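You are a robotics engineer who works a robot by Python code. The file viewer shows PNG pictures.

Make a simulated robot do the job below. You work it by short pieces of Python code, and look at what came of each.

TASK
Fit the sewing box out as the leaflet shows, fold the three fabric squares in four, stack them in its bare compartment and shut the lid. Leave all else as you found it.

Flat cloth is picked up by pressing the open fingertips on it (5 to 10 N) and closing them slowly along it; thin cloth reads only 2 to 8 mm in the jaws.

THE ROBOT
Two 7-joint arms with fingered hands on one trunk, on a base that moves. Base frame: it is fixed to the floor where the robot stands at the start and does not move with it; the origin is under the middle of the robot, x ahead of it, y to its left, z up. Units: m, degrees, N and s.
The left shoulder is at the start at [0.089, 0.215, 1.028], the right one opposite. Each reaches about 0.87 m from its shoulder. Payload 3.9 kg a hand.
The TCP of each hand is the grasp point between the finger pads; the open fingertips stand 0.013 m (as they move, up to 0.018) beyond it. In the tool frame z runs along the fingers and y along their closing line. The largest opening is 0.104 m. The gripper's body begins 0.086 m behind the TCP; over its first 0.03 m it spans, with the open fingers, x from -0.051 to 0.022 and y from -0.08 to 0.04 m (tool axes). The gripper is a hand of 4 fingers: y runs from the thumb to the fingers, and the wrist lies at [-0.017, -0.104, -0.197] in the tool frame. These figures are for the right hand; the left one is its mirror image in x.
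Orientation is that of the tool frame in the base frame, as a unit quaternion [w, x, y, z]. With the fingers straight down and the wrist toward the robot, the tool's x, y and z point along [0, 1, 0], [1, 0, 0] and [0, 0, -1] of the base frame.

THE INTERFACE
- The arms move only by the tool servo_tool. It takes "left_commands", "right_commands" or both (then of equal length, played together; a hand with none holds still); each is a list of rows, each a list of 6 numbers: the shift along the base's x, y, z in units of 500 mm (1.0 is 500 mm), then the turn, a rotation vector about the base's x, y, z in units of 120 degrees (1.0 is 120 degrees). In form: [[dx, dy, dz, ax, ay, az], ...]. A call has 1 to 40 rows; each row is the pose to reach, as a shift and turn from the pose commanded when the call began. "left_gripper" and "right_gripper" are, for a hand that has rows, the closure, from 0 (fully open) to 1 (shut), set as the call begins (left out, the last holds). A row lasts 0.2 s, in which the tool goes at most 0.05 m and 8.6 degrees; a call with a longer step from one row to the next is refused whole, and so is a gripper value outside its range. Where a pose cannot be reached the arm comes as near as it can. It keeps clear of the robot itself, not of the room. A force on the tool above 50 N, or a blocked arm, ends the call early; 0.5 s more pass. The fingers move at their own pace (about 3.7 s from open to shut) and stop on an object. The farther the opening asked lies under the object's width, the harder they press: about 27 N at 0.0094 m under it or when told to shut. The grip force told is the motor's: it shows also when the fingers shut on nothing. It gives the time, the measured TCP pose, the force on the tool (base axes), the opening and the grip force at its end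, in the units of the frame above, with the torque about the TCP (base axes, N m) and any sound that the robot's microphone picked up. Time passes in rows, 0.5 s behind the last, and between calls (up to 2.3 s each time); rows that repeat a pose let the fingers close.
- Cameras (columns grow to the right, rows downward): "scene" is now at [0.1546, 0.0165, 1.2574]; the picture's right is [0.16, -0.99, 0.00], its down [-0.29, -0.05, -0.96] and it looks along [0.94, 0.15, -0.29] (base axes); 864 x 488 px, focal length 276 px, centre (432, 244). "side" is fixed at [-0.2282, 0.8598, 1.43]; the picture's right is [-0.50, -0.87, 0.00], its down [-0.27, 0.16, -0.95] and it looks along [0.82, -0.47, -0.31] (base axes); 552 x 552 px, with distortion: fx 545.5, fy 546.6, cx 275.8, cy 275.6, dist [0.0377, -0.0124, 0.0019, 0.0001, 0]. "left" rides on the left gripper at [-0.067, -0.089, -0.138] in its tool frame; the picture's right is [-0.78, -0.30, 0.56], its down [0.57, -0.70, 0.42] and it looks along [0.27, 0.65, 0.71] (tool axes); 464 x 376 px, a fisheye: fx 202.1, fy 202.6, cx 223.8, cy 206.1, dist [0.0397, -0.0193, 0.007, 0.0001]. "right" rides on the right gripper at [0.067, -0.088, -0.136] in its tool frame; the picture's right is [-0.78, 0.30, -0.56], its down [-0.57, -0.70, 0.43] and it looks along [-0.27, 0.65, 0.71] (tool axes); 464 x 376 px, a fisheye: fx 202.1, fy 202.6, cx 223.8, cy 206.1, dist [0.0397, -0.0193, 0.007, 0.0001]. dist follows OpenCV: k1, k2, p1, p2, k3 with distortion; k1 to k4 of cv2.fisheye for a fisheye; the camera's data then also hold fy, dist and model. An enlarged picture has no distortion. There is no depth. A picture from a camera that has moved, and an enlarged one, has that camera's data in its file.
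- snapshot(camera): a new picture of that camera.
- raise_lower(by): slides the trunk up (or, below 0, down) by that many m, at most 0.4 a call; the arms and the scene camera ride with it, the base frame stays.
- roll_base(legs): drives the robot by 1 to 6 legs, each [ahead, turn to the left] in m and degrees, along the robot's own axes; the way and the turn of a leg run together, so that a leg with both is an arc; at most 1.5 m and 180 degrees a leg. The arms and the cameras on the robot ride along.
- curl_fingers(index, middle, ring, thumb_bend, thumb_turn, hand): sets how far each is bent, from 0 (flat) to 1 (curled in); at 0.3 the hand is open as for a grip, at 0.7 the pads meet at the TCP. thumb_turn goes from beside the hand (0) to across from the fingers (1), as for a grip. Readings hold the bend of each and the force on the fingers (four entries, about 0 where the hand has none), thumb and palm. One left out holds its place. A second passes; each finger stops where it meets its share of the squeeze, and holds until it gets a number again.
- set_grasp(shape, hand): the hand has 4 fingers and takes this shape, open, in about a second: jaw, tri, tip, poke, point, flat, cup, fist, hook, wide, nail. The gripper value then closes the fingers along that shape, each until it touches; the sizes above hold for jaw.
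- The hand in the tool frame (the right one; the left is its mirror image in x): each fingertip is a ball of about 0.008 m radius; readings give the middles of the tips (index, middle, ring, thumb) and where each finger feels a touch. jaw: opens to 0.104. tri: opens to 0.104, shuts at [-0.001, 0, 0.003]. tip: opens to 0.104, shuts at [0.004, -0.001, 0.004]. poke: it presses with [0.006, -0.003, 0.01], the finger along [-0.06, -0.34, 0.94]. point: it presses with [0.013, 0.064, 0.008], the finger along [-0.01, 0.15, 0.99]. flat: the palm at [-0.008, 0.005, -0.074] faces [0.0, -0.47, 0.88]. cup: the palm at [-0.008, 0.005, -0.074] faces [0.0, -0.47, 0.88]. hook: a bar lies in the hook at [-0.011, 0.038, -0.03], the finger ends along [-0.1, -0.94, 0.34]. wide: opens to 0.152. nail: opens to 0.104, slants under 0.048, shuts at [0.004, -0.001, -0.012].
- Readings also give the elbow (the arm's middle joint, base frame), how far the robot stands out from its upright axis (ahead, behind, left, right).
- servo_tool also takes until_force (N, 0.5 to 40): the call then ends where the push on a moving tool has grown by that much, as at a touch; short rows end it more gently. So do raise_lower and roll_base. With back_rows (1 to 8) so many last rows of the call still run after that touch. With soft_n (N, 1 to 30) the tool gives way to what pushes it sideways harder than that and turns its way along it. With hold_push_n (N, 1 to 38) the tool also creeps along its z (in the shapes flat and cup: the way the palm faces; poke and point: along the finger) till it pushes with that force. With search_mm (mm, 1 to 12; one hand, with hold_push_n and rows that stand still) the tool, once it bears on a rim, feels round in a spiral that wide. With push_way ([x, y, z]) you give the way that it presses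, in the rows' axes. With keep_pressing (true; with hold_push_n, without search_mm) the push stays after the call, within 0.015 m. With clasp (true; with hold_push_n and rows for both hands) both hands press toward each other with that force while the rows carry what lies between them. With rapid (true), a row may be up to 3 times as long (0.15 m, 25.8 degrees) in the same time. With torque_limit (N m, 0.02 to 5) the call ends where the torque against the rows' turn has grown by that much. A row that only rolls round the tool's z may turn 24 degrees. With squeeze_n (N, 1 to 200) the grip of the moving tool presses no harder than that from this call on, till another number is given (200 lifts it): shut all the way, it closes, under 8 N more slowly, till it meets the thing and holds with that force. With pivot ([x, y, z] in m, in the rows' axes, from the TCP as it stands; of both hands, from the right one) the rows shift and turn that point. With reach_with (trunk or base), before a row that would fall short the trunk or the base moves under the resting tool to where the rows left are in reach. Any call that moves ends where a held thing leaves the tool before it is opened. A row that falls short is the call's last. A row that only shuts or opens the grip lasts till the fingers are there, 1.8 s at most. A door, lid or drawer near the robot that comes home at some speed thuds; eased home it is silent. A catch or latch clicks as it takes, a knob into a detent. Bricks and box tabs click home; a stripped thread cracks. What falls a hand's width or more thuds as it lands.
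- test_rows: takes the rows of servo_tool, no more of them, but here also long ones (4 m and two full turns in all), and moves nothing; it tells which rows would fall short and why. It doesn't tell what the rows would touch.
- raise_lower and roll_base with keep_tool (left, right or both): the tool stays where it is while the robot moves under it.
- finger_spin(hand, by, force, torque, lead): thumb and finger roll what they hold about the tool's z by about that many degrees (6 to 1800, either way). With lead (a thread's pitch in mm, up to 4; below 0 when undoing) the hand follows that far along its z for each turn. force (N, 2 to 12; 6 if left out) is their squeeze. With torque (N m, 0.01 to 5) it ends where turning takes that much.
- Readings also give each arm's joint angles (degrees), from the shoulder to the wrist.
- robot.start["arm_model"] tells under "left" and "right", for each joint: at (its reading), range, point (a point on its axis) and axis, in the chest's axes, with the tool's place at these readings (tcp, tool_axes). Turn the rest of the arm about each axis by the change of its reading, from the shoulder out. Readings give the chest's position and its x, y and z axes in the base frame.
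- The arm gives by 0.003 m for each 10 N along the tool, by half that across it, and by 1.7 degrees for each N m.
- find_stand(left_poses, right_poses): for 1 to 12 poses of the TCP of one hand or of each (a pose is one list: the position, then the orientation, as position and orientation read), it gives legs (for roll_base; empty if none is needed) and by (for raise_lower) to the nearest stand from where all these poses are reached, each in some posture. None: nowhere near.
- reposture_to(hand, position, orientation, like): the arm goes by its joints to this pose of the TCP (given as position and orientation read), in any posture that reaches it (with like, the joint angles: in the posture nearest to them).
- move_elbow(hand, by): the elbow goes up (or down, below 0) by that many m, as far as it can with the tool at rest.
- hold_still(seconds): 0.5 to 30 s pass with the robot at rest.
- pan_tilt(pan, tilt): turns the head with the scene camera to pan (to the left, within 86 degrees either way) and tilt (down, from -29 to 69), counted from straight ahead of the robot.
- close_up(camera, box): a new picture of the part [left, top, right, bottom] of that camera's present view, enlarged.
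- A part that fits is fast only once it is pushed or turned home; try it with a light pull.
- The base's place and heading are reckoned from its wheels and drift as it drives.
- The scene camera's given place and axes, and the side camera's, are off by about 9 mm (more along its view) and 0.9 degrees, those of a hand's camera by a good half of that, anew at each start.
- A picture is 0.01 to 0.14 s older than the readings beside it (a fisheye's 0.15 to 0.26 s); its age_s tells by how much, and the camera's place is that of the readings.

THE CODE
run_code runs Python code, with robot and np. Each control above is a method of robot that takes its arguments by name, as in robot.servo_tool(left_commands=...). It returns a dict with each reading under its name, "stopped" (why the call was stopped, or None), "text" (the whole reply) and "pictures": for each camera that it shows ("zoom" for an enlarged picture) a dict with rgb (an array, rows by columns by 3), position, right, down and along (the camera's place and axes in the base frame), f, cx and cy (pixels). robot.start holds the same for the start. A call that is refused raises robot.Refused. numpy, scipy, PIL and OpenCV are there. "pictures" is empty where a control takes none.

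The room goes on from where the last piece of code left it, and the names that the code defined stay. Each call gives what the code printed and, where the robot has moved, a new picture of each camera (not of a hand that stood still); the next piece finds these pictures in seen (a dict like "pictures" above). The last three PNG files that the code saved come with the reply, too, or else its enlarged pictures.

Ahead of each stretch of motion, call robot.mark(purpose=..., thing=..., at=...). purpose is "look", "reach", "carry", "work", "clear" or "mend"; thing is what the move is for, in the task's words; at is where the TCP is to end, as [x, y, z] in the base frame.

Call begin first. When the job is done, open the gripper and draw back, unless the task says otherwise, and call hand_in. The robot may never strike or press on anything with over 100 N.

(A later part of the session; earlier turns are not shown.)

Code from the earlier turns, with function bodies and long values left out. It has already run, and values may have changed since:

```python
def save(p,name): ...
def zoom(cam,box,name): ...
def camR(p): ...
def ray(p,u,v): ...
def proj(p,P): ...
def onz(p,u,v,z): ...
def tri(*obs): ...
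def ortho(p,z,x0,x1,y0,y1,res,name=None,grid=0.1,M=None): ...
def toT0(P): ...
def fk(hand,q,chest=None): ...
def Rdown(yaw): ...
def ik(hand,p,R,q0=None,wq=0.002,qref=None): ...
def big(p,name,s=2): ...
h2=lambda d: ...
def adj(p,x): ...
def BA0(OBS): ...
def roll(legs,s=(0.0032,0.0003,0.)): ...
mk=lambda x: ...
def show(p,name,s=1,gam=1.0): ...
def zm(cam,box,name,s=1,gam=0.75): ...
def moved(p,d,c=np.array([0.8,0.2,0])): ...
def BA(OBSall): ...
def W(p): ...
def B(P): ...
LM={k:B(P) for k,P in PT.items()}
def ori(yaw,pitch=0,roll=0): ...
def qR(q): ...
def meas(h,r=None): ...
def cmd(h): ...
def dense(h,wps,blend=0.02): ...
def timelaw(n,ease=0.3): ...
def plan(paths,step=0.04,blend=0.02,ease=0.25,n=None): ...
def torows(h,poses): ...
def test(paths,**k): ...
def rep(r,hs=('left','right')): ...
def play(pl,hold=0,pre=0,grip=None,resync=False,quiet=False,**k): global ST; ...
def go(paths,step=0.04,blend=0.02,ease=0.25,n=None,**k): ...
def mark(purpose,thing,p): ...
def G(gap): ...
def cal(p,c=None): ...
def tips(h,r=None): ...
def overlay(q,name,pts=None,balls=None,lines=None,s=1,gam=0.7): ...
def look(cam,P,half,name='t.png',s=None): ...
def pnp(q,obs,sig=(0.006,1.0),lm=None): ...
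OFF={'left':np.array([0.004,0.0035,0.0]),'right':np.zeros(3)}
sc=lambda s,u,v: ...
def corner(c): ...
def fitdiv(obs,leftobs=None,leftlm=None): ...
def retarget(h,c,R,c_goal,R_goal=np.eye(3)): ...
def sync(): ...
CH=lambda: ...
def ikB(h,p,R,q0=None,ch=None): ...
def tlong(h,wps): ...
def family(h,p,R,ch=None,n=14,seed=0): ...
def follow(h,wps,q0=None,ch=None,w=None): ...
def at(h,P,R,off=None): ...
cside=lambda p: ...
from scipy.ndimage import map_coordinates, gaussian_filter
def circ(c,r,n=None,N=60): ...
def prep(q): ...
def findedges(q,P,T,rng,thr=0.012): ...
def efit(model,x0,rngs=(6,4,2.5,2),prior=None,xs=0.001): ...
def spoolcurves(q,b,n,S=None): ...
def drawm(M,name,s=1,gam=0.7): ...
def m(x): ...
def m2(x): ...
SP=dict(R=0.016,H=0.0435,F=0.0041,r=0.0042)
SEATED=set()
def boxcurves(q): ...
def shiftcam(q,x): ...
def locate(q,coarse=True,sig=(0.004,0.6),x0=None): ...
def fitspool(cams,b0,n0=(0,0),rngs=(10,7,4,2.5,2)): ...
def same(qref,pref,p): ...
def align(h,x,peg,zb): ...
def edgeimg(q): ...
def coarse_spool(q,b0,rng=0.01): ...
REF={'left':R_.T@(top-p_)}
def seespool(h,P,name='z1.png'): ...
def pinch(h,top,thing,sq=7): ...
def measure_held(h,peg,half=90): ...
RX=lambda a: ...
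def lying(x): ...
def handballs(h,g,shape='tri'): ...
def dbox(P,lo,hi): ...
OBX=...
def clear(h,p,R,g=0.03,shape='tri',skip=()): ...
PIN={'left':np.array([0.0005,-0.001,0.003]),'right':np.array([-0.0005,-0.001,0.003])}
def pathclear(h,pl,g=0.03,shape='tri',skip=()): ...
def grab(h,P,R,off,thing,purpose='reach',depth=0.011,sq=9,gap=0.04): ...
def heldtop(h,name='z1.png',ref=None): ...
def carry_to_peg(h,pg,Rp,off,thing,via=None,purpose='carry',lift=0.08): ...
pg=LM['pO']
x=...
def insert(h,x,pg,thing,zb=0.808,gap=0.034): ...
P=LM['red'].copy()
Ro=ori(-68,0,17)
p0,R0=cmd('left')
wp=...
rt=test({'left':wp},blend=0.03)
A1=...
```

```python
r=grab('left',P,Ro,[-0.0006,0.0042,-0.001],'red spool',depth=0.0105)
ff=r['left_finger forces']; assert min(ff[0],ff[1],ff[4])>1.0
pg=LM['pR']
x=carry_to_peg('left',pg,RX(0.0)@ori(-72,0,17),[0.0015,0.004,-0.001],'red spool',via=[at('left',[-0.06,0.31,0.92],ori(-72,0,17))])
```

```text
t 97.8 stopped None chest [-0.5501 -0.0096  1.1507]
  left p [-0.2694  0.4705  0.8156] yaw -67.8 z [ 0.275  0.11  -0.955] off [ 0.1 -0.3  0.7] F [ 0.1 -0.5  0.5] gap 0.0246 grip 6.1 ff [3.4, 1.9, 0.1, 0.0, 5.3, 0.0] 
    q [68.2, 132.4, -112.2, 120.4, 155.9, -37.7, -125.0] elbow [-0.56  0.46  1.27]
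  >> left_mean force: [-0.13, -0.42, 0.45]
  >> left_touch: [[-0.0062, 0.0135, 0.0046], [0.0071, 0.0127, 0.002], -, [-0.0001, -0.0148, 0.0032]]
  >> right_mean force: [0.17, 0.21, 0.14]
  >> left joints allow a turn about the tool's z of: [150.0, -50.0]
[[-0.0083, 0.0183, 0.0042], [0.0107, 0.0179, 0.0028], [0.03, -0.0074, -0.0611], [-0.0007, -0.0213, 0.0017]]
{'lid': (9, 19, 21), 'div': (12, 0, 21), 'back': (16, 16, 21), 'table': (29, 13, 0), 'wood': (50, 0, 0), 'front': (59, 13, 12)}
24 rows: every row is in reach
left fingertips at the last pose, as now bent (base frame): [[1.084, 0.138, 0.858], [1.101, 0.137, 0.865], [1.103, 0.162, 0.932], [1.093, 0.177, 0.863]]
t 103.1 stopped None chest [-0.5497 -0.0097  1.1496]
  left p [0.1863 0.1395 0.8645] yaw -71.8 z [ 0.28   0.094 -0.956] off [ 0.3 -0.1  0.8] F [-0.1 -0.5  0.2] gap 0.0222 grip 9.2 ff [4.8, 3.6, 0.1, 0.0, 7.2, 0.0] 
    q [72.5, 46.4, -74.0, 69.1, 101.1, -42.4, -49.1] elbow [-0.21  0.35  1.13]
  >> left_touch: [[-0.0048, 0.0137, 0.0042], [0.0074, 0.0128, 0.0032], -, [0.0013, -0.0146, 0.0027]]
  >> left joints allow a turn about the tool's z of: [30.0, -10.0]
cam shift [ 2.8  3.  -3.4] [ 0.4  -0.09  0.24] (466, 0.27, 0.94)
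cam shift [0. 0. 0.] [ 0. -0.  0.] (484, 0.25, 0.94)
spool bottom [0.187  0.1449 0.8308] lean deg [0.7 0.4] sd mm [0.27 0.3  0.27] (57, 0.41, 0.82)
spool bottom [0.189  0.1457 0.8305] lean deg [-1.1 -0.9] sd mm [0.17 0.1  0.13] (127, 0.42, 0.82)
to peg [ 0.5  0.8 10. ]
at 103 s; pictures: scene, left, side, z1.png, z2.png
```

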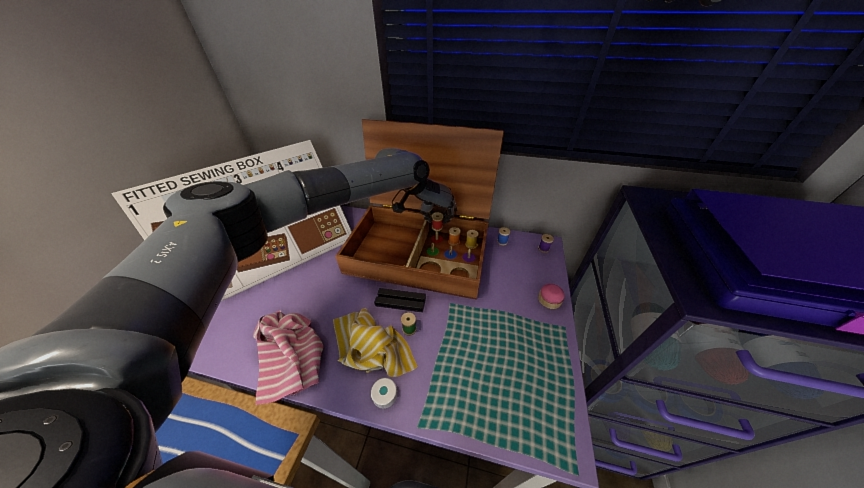

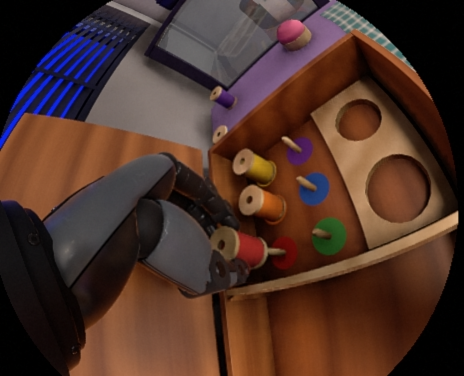

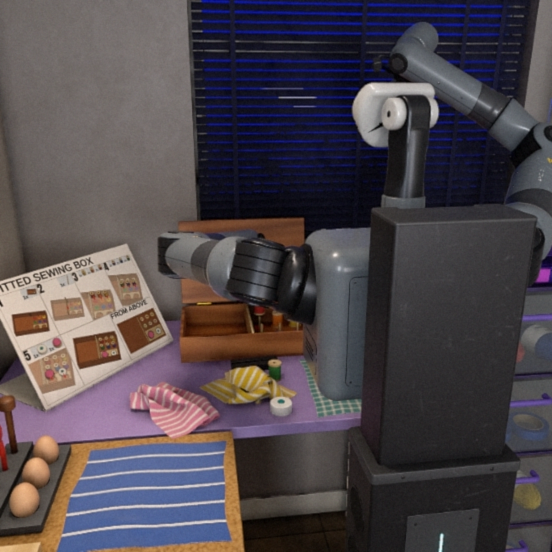

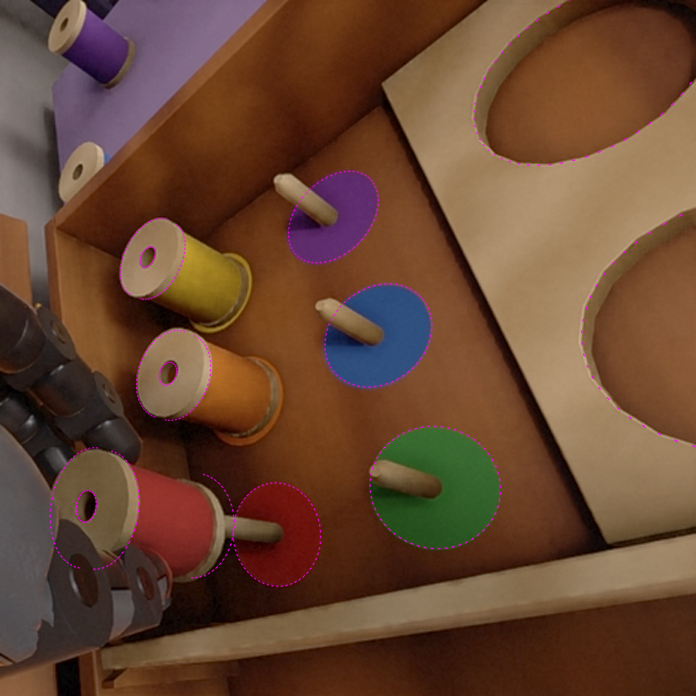

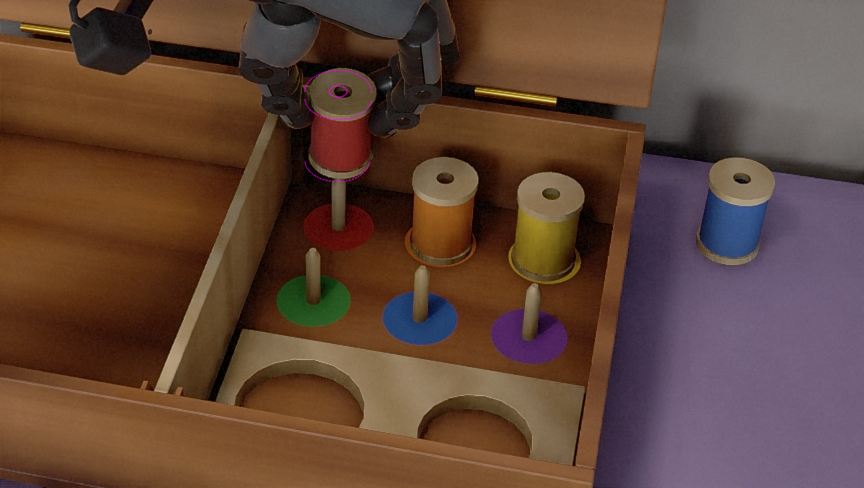

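```python
def score(q,G_,x):
    P=np.vstack([P[v] for _,P,_,v in spoolcurves(q,x[:3],np.array([x[3],x[4],1.]))]); uv=proj(q,P); return map_coordinates(G_,[uv[:,1],uv[:,0]],order=1).mean()
def fitspool_multi(cams,b0):
    Gs=[edgeimg(q) for q in cams]; top=b0+[0,0,0.0435]; res=[]
    for a in(-0.12,-0.06,0,0.06,0.12):
        for b in(-0.1,0,0.1):
            mod=lambda x:sum([spoolcurves(q,x[:3],np.array([x[3],x[4],1.])) for q in cams],[])
            x,sd,st=efit(mod,np.r_[top-0.0435*np.array([a,b,1]),a,b],rngs=(7,4,2.5,2),prior=lambda x:x[3:]/0.1)
            res.append((sum(score(q,G_,x) for q,G_ in zip(cams,Gs)),x,st))
    res.sort(key=lambda t:-t[0])
    for s_,x,st in res[:3]: print('  score %.3f'%s_,x[:3],np.degrees(x[3:]).round(1),st)
    return res[0][1]
def measure_held(h,peg,half=90):
    AW=look(h,[0.16,0.085,0.80],half); A2=look(h,peg+[0,0,0.025],50); A1=look('scene',[0.15,0.09,0.82],41)
    qW=locate(cal(AW),x0=OFF[h]); qS=locate(cal(A1)); qL=same(qW,AW,A2)
    p,R=meas(h); b0=p+R@REF[h]+(qW['position']-cal(AW)['position'])-[0,0,0.0435]
    x2=fitspool_multi([qL,qS],coarse_spool(qL,b0,0.007))
    print('to peg',((x2[:3]-peg)*1000).round(1))
    drawm(spoolcurves(qL,x2[:3],np.array([x2[3],x2[4],1.]))+boxcurves(qL),'z1.png',1.5)
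    drawm(spoolcurves(qS,x2[:3],np.array([x2[3],x2[4],1.])),'z2.png',1)
    return x2
x=measure_held('left',pg)
```

```text
cam shift [ 2.8  2.9 -3.4] [ 0.42 -0.08  0.24] (467, 0.27, 0.93)
cam shift [0. 0. 0.] [ 0. -0.  0.] (482, 0.25, 0.94)
  score 0.270 [0.195  0.1459 0.8282] [-5. -3.] (195, 0.37, 0.88)
  score 0.270 [0.195  0.146  0.8282] [-5.  -3.1] (195, 0.36, 0.87)
  score 0.267 [0.1952 0.1454 0.8283] [-5.4 -2. ] (181, 0.36, 0.86)
to peg [6.6 1.  7.7]
at 103 s; pictures: z1.png, z2.png
```

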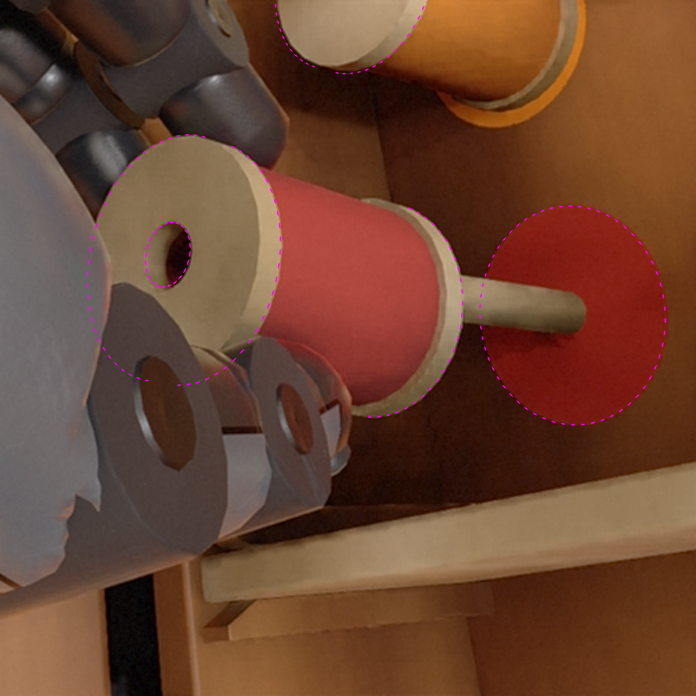

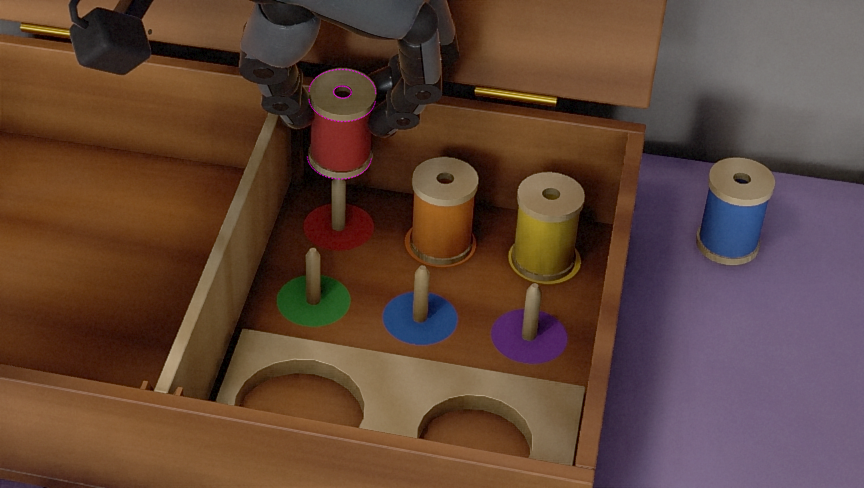

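```python
t1=align('left',x,pg,0.8245); print(clear('left',t1[0]+[0.003,0.004,-0.014],t1[1],0.028))
mark('carry','red spool',t1[0]); r=go({'left':[t1]},n=2)
x=measure_held('left',pg)
```

```text
{'div': (2, 1), 'lid': (3, 19), 'back': (9, 17), 'floor': (48, 13)}
t 103.9 stopped None chest [-0.5498 -0.0097  1.1497]
  left p [0.1827 0.1403 0.8616] yaw -71.8 z [ 0.195  0.042 -0.98 ] off [ 0.2 -0.1  0.7] F [-0.1 -0.4  0. ] gap 0.0222 grip 9.2 ff [4.7, 3.6, 0.0, 0.0, 7.1, 0.0] 
    q [72.0, 43.5, -70.2, 62.0, 107.2, -48.7, -54.1] elbow [-0.2   0.33  1.12]
  >> left_touch: [[-0.0049, 0.014, 0.0041], [0.0079, 0.0122, 0.0034], -, [0.0017, -0.0143, 0.003]]
  >> left joints allow a turn about the tool's z of: [20.0, -20.0]
cam shift [ 1.8  3.  -4.3] [ 0.55 -0.63  0.29] (477, 0.26, 0.93)
cam shift [0. 0. 0.] [ 0. -0.  0.] (477, 0.25, 0.95)
  score 0.270 [0.1896 0.1451 0.8244] [-0.5  0. ] (196, 0.28, 0.94)
  score 0.270 [0.1896 0.1451 0.8244] [-0.5 -0. ] (194, 0.28, 0.94)
  score 0.270 [0.1896 0.1451 0.8244] [-0.5 -0. ] (194, 0.28, 0.95)
to peg [1.2 0.2 3.9]
at 104 s; pictures: scene, left, side, z1.png, z2.png
```

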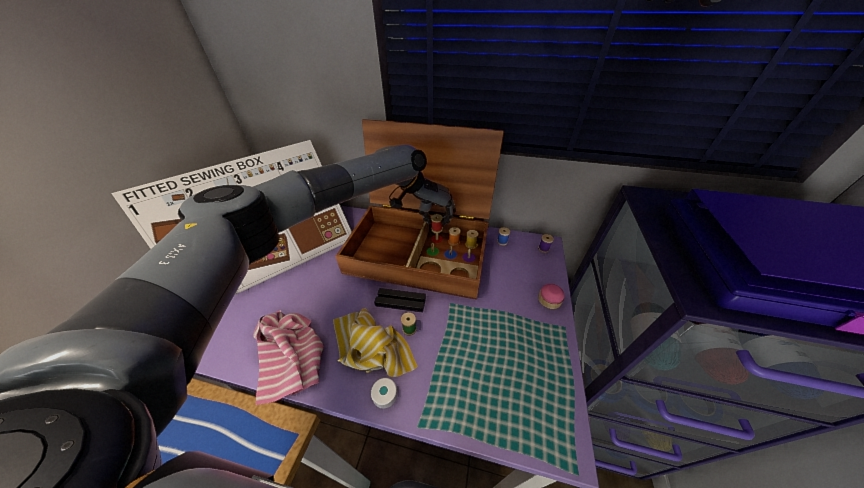

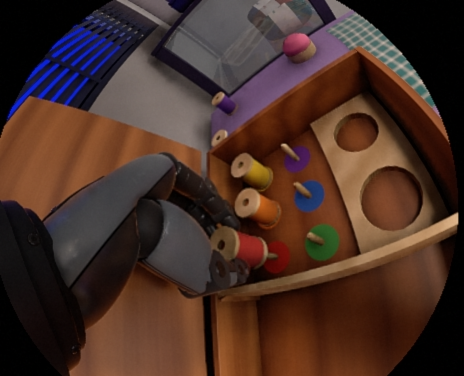

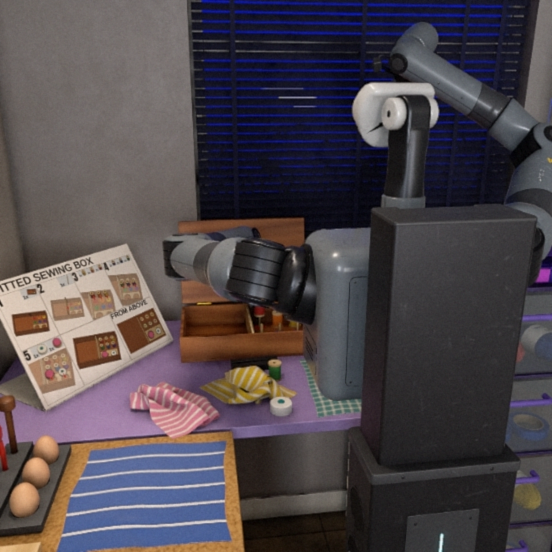

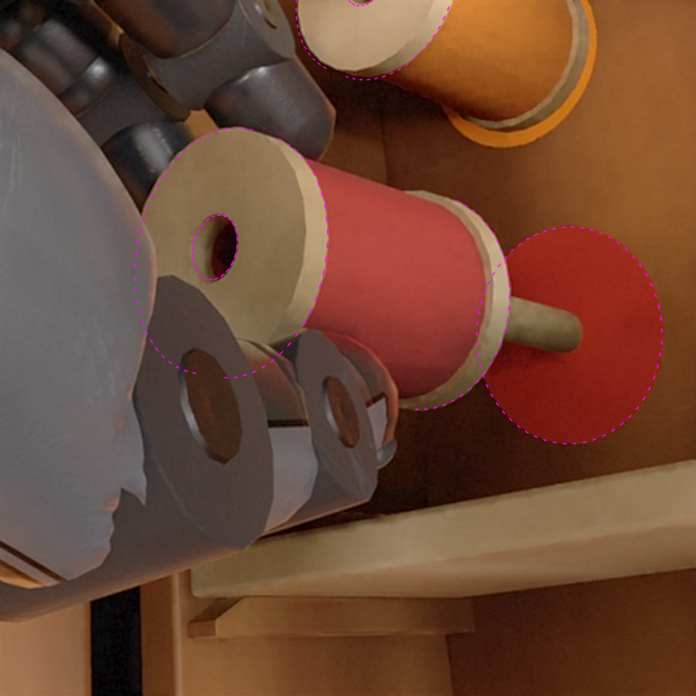

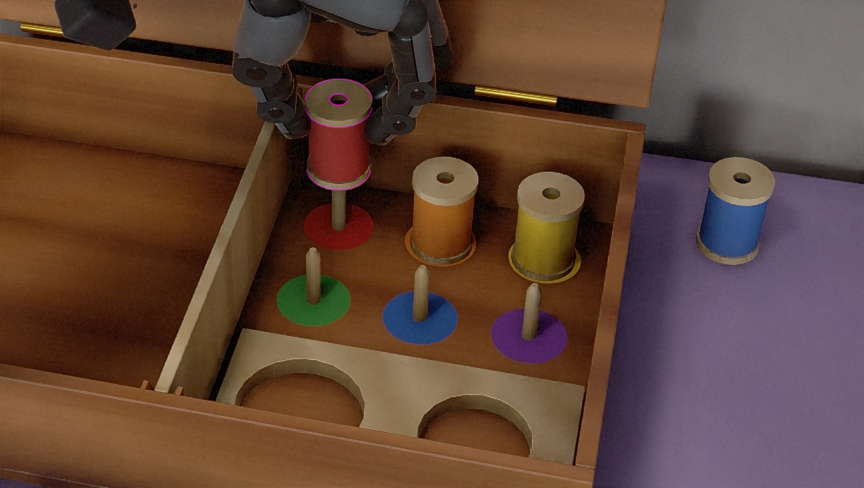

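```python
ok=insert('left',x,pg,'red spool',zb=0.8115,gap=0.032)
A1=look('scene',[0.15,0.09,0.82],41); overlay(cal(A1),'z1.png',s=1)
```

```text
t 105.3 stopped None chest [-0.5497 -0.0097  1.1496]
  left p [0.1827 0.1397 0.8491] yaw -71.7 z [ 0.185  0.038 -0.982] off [ 1.  -0.6  1.1] F [ 0.  -0.3  0.1] gap 0.0222 grip 8.9 ff [4.8, 3.7, 0.0, 0.0, 7.1, 0.0] 
    q [71.1, 42.0, -69.8, 60.0, 107.2, -48.7, -55.3] elbow [-0.2   0.33  1.12]
  >> left_touch: [[-0.0042, 0.0125, 0.004], [0.0078, 0.0128, 0.0032], -, [0.0011, -0.015, 0.0023]]
  >> left joints allow a turn about the tool's z of: [20.0, -20.0]
t 106.7 stopped None chest [-0.5498 -0.0098  1.1497]
  left p [0.1821 0.1393 0.849 ] yaw -71.7 z [ 0.185  0.038 -0.982] off [ 0.3 -1.   1. ] F [ 0.2 -0.6  0.3] gap 0.0308 grip 0.1 ff [0.1, 0.0, 0.0, 0.0, 0.2, 0.0] 
    q [71.0, 42.1, -69.9, 60.4, 107.1, -48.6, -55.1] elbow [-0.2   0.33  1.12]
  >> left_mean force: [-0.12, -0.49, 0.21]
  >> right_mean force: [0.01, 0.23, 0.1]
  >> left joints allow a turn about the tool's z of: [20.0, -20.0]
at 107 s; pictures: scene, left, side, z1.png
```

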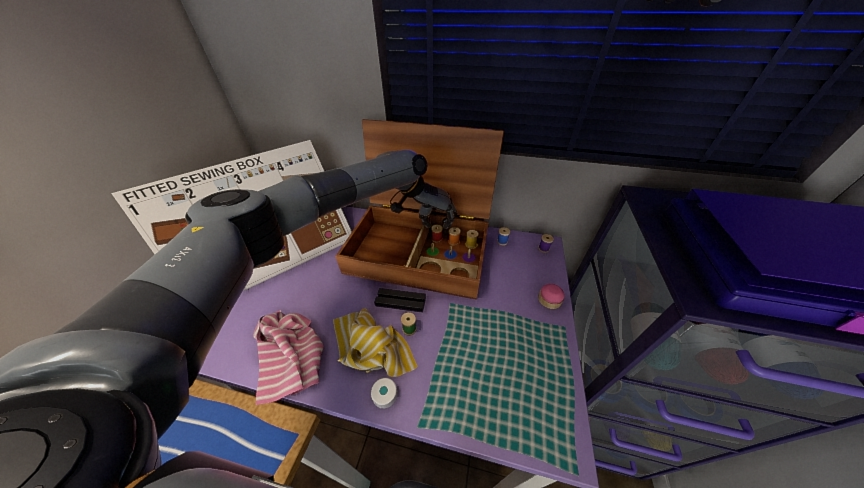

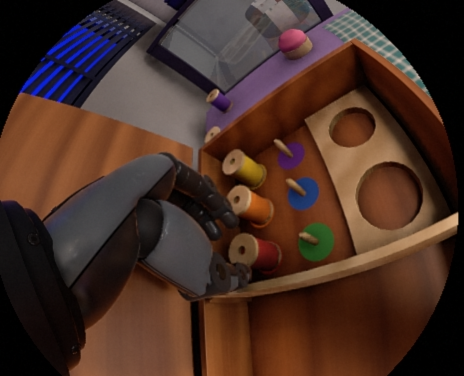

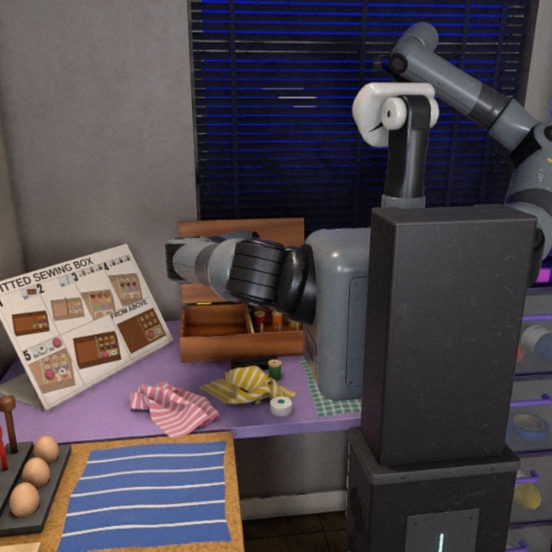

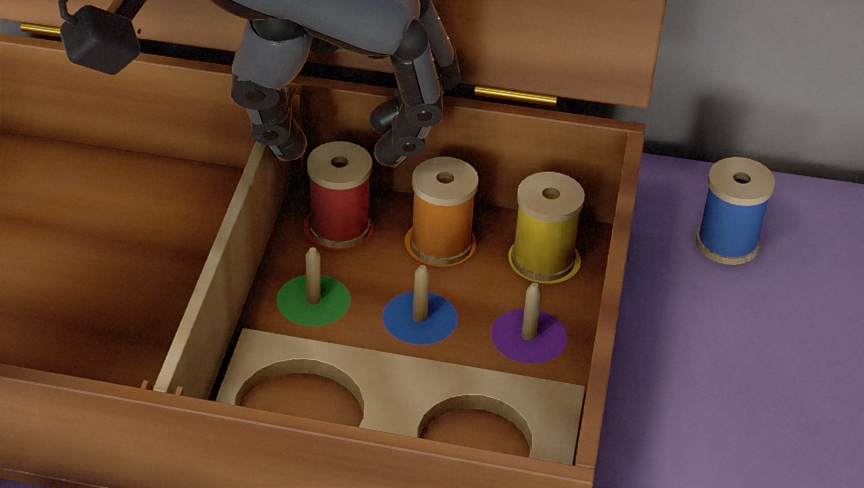

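```python
SEATED.add('R')
P=np.array([-0.1172,0.1397,0.822]); Ro=ori(-32,0,0); p0,R0=cmd('left'); OFF['left']=np.array([0.003,0.004,-0.001])
print(clear('left',np.array([0.133,0.145,0.840])-Ro@PIN['left'],Ro,0.031))
wp=[(p0+[-0.008,-0.002,0.055],R0),at('left',P+[0.02,0,0.085],Ro),at('left',P+[0,0,0.022],Ro)]
pathclear('left',plan({'left':wp},blend=0.03)['left'],0.046,skip=('green',))
rt=test({'left':wp},blend=0.03); print(tlong('left',wp+[at('left',P+[0,0,-0.011],Ro)]))
if 'every row' in rt['text']:
    mark('reach','green spool',wp[-1][0]); r=go({'left':wp},blend=0.03,grip={'left':G(0.046)})
    top=seespool('left',P)
    A1=look('scene',P,41); overlay(cal(A1),'z2.png',{},tips('left'),s=1,gam=.6)
```

```text
{'div': (7, 1), 'back': (35, 19), 'lid': (43, 18), 'floor': (44, 0)}
{'div': (1, 0, 0), 'lid': (10, 19, 0), 'back': (14, 16, 0), 'holder': (44, 16, 12), 'front': (48, 0, 6), 'floor': (57, 13, 0)}
13 rows: every row is in reach
left fingertips at the last pose, as now bent (base frame): [[0.813, 0.241, 0.845], [0.829, 0.253, 0.845], [0.826, 0.289, 0.907], [0.792, 0.286, 0.846]]
every row is in reach
t 110.4 stopped None chest [-0.55   -0.0094  1.1514]
  left p [-0.1198  0.1349  0.8485] yaw -31.9 z [-0.001  0.002 -1.   ] off [-0.2  0.2  0.5] F [-0.  -0.2  0.1] gap 0.0453 grip 0.0 ff [0.0, 0.0, 0.0, 0.0, 0.0, 0.1] 
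    q [21.1, 76.9, -50.3, 142.6, 33.5, -53.4, 45.9] elbow [-0.4   0.49  1.08]
  >> left joints allow a turn about the tool's z of: [230.0, -70.0]
spool bottom [-0.1204  0.1396  0.7825] lean deg [-0.   0.5] sd mm [0.12 0.06 0.23] (106, 0.24, 0.97)
top [-0.1204  0.14    0.826 ] off [ 3.2 -0.3 -4. ]
at 110 s; pictures: scene, left, side, z1.png, z2.png
```

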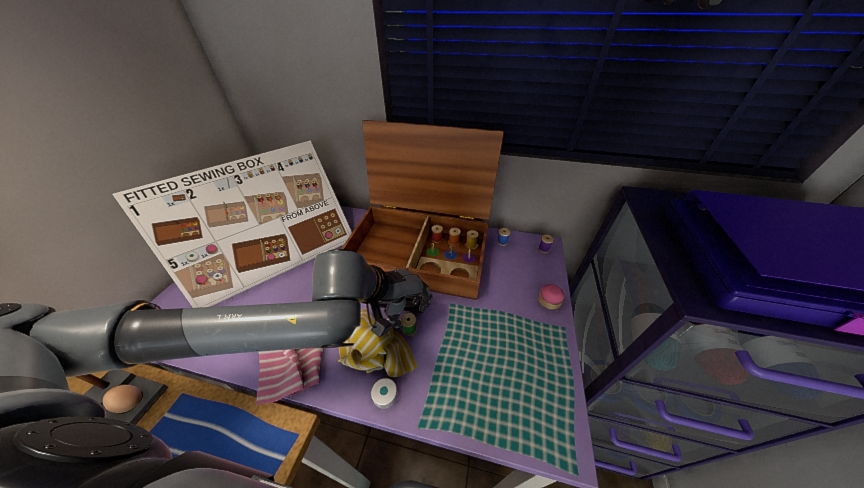

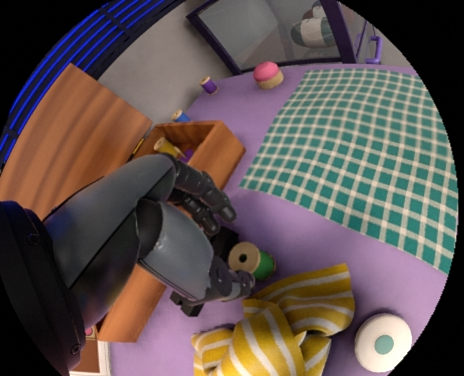

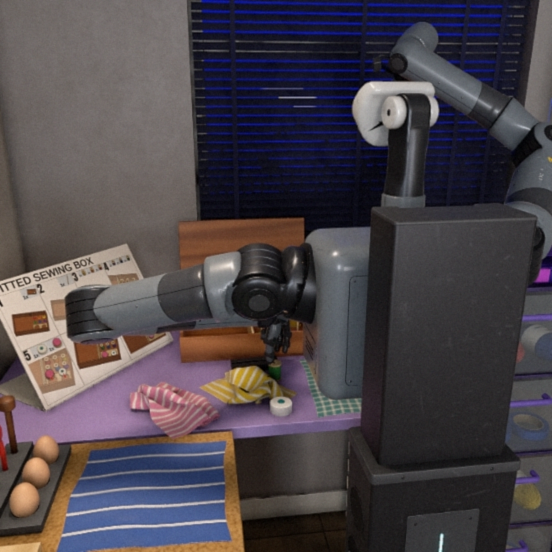

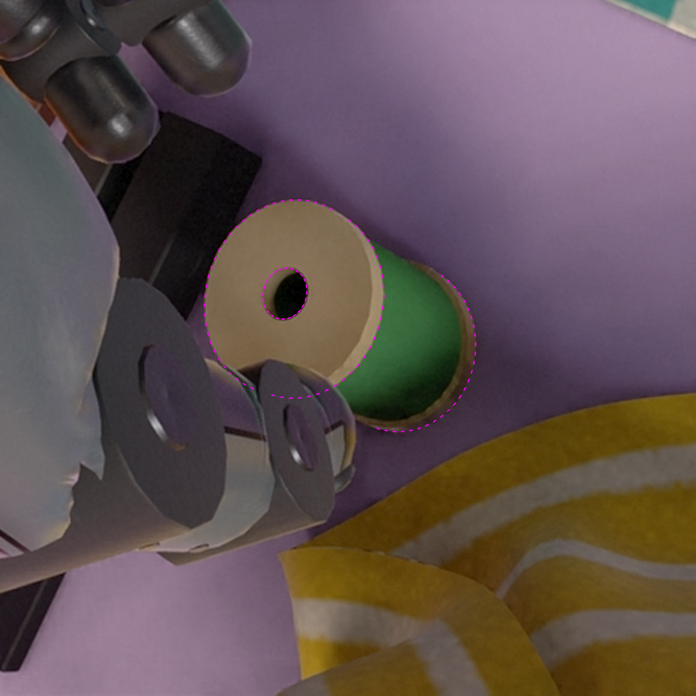

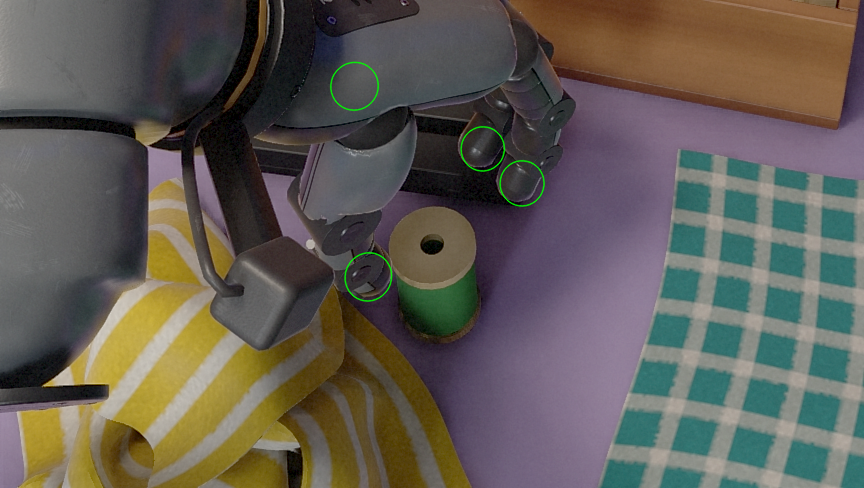

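```python
r=grab('left',P,Ro,[0.0033,0.0008,-0.0003],'green spool',depth=0.0105)
ff=r['left_finger forces']; assert min(ff[0],ff[1],ff[4])>1.0
REF['left']=heldtop('left'); OBX.pop('green')
pg=LM['pG']
x=carry_to_peg('left',pg,ori(-32,0,0),[0.003,0.003,-0.001],'green spool',lift=0.095)
```

```text
t 113.5 stopped None chest [-0.5498 -0.0097  1.1514]
  left p [-0.1192  0.1375  0.815 ] yaw -31.9 z [-0.001  0.002 -1.   ] off [ 0.5 -0.3  0.6] F [-0.  -0.2  0.3] gap 0.0233 grip 7.5 ff [3.1, 2.6, 0.1, 0.0, 5.7, 0.0] 
    q [18.2, 73.9, -52.9, 138.7, 28.0, -50.8, 45.3] elbow [-0.41  0.48  1.06]
  >> left_mean force: [-0.12, -0.19, 0.16]
  >> left_touch: [[-0.005, 0.0153, 0.004], [0.0084, 0.0127, 0.0035], -, [-0.0009, -0.0133, 0.0028]]
  >> right_mean force: [0.07, 0.26, -0.01]
  >> left joints allow a turn about the tool's z of: [230.0, -70.0]
[[-0.0091, 0.0194, 0.0039], [0.0106, 0.0185, 0.0035], [0.0298, -0.0075, -0.0621], [-0.0005, -0.0213, 0.0029]]
spool bottom [-0.1188  0.1385  0.785 ] lean deg [0.3 0.3] sd mm [0.14 0.07 0.2 ] (89, 0.25, 0.96)
top in tool [ 0.0014 -0.0002 -0.0135]
{'div': (19, 0, 11), 'holder': (26, 16, 0), 'table': (33, 0, 0), 'back': (48, 17, 11), 'front': (51, 16, 5), 'lid': (51, 18, 11)}
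14 rows: every row is in reach
left fingertips at the last pose, as now bent (base frame): [[1.045, 0.157, 0.861], [1.06, 0.17, 0.862], [1.061, 0.201, 0.927], [1.028, 0.195, 0.862]]
t 117.1 stopped None chest [-0.5498 -0.0096  1.1512]
  left p [0.1313 0.1408 0.8638] yaw -32.3 z [-0.001  0.004 -1.   ] off [ 0.8 -0.2 -0.2] F [ 0.  -0.3  0. ] gap 0.024 grip 9.0 ff [4.4, 3.4, 0.1, 0.0, 7.6, 0.0] 
    q [38.9, 27.2, -24.0, 86.1, 42.0, -72.4, -0.6] elbow [-0.27  0.31  0.97]
  >> left_touch: [[-0.0046, 0.015, 0.0035], [0.008, 0.0125, 0.003], -, [-0.0007, -0.0148, 0.0036]]
  >> left joints allow a turn about the tool's z of: [70.0, -130.0]
cam shift [ 3.6  2.4 -1.6] [ 0.16  0.7  -0.41] (435, 0.26, 0.95)
cam shift [0. 0. 0.] [ 0. -0.  0.] (445, 0.25, 0.95)
  score 0.262 [0.1399 0.1449 0.8253] [-1.8 -1.2] (171, 0.5, 0.83)
  score 0.261 [0.1405 0.1444 0.8252] [-2.4 -0.4] (170, 0.45, 0.84)
  score 0.257 [0.14   0.1424 0.8249] [-1.8  2.2] (168, 0.46, 0.82)
to peg [ 7.  -0.   4.7]
at 117 s; pictures: scene, left, side, z1.png, z2.png
```

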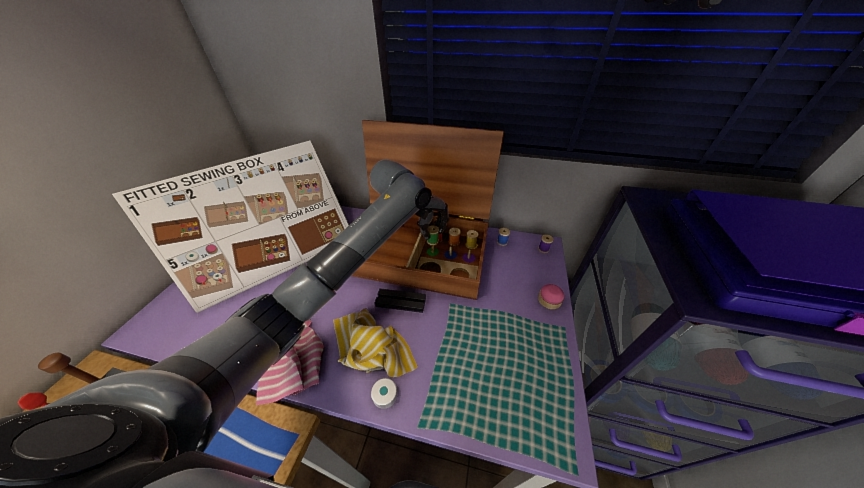

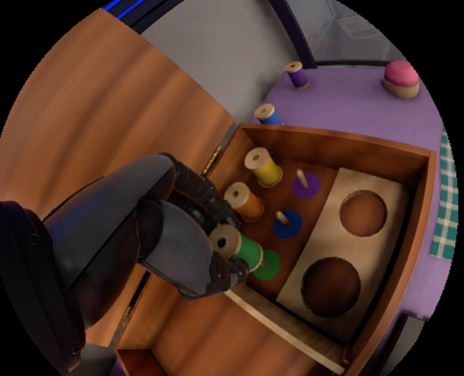

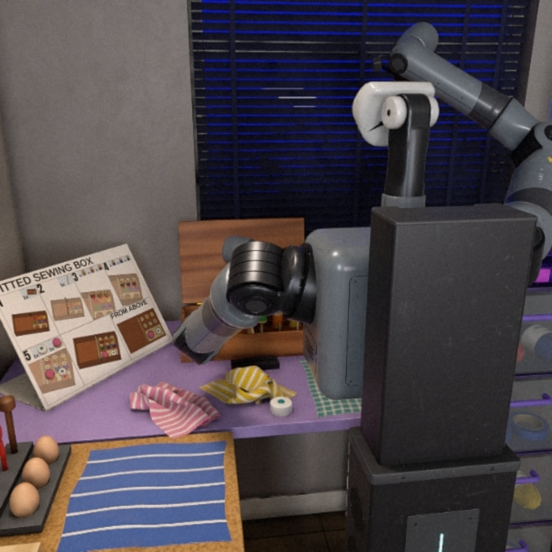

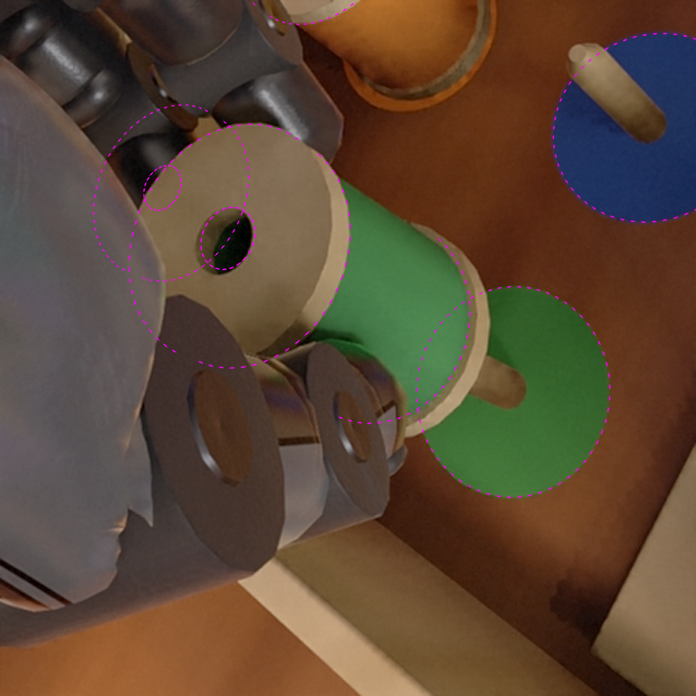

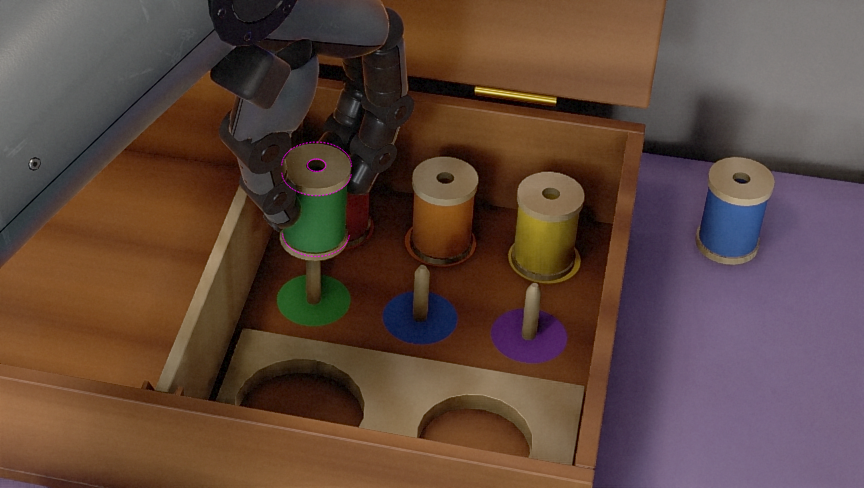

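```python
def spoolcurves(q,b,n,S=None):
    S=S or SP; n=n/np.linalg.norm(n); out=[]
    for h,r,vis in [(S['H'],S['R'],'far'),(S['H'],S['r'],'all'),(S['H']-S['F'],S['R'],'near'),(0,S['R'],'near'),(S['F'],0.0147,'near2')]:
        P,rad,T=circ(b+h*n,r,n,24 if vis=='all' else 60); d=q['position']-P; d/=np.linalg.norm(d,axis=1)[:,None]; c=np.sum(d*rad,1)
        out.append((q,P,T,{'far':c<0.0,'all':c<9,'near':c>0.0,'near2':c>0.15}[vis]))
    return out
def fitspool_multi(cams,b0):
    Gs=[edgeimg(q) for q in cams]; res=[]; d=b0-cams[0]['position']; d/=np.linalg.norm(d)
    mod=lambda x:sum([spoolcurves(q,x[:3],np.array([x[3],x[4],1.])) for q in cams],[])
    for dd in (-0.005,0,0.005):
      top=b0+[0,0,0.0435]+dd*d
      for a,b in((0,0),(.08,0),(-.08,0),(0,.08),(0,-.08)):
            x,sd,st=efit(mod,np.r_[top-0.0435*np.array([a,b,1]),a,b],rngs=(7,4,2.5,2),prior=lambda x:x[3:]/0.1)
            res.append((sum(score(q,G_,x) for q,G_ in zip(cams,Gs)),x,st))
    res.sort(key=lambda t:-t[0])
    for s_,x,st in res[:3]: print('  score %.3f'%s_,x[:3],np.degrees(x[3:]).round(1),st)
    return res[0][1]
x=measure_held('left',pg)
```

```text
cam shift [ 3.8  2.5 -1.5] [ 0.15  0.76 -0.42] (434, 0.27, 0.94)
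cam shift [0. 0. 0.] [ 0. -0.  0.] (449, 0.25, 0.94)
  score 0.259 [0.1354 0.145  0.8255] [ 3.5 -1.2] (201, 0.26, 0.92)
  score 0.259 [0.1354 0.145  0.8255] [ 3.5 -1.2] (203, 0.27, 0.89)
  score 0.250 [0.135  0.1427 0.8259] [3.5 1.8] (177, 0.46, 0.81)
to peg [2.4 0.1 4.9]
at 117 s; pictures: z1.png, z2.png
```

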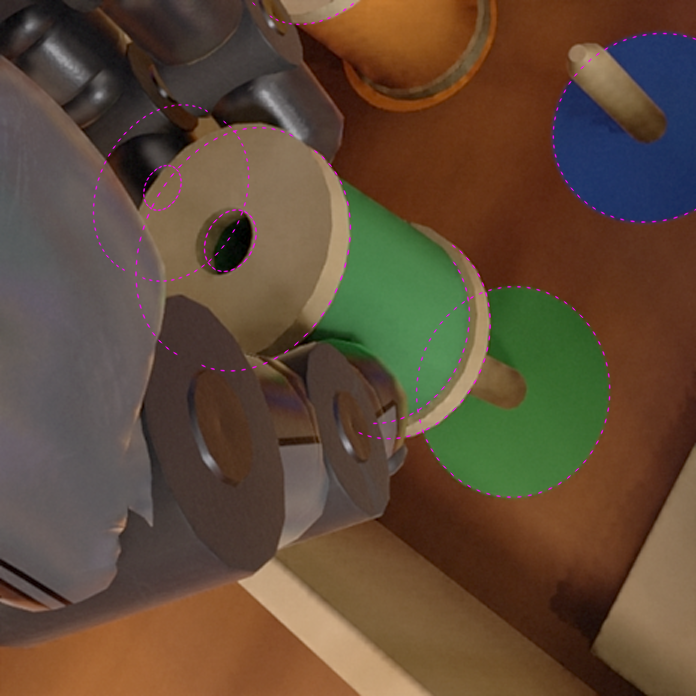

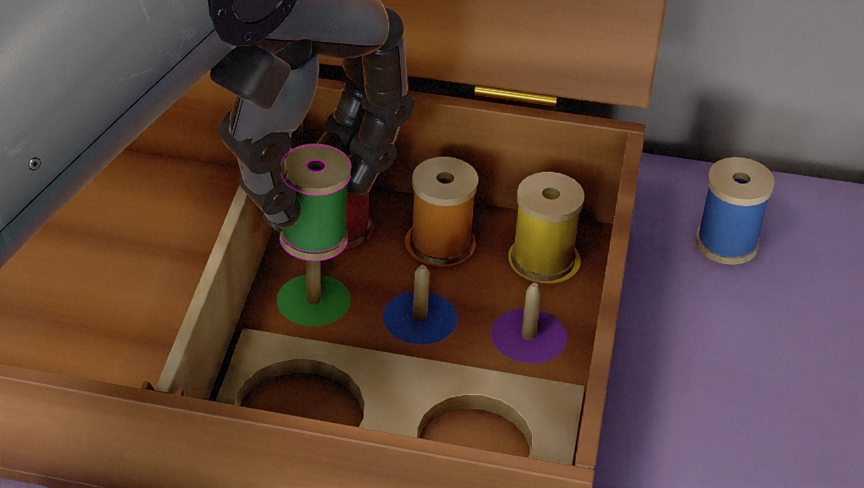

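```python
def held_setup(h,peg,other=None,half=90):
    AW=look(h,[0.16,0.085,0.80],half); A2=look(h,peg+[0,0,0.025],50); A1=look('scene',[0.15,0.09,0.82],41)
    qW=locate(cal(AW),x0=OFF[h]); qS=locate(cal(A1)); qL=same(qW,AW,A2); cams=[qL,qS]
    if other: cams.append(locate(cal(look(other,[0.15,0.09,0.82],34))))
    p,R=meas(h); q0=cal(AW); top=qW['position']+camR(qW).T@camR(q0)@(p+R@REF[h]-q0['position'])
    return cams,top-[0,0,0.0435]
cams,b0=held_setup('left',pg,'right'); print('predicted',b0)
xa,_=fitspool(cams[:1],b0,rngs=(4,3,2,2)); xb,_=fitspool(cams[:2],xa[:3],xa[3:],rngs=(3,2,2)); xc,_=fitspool(cams,xb[:3],xb[3:],rngs=(3,2,2))
for i,q in enumerate(cams): drawm(spoolcurves(q,xc[:3],np.array([xc[3],xc[4],1.])),f'z{i+1}.png',2 if i!=1 else 1.5)
```

```text
cam shift [ 3.6  2.6 -1.6] [ 0.11  0.72 -0.42] (435, 0.27, 0.94)
cam shift [0. 0. 0.] [ 0. -0.  0.] (446, 0.25, 0.94)
cam shift [16.  -3.   2.6] [0.24 1.21 0.29] (508, 0.25, 0.96)
predicted [0.1341 0.1441 0.831 ]
spool bottom [0.1326 0.1449 0.8314] lean deg [ 1.8 -0.7] sd mm [0.1  0.06 0.18] (109, 0.24, 0.98)
spool bottom [0.1325 0.1449 0.8316] lean deg [ 1.8 -0.8] sd mm [0.09 0.06 0.16] (183, 0.26, 0.83)
spool bottom [0.1331 0.1449 0.8303] lean deg [ 2.2 -0.9] sd mm [0.08 0.05 0.16] (276, 0.45, 0.85)
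at 117 s; pictures: z1.png, z2.png, z3.png
```

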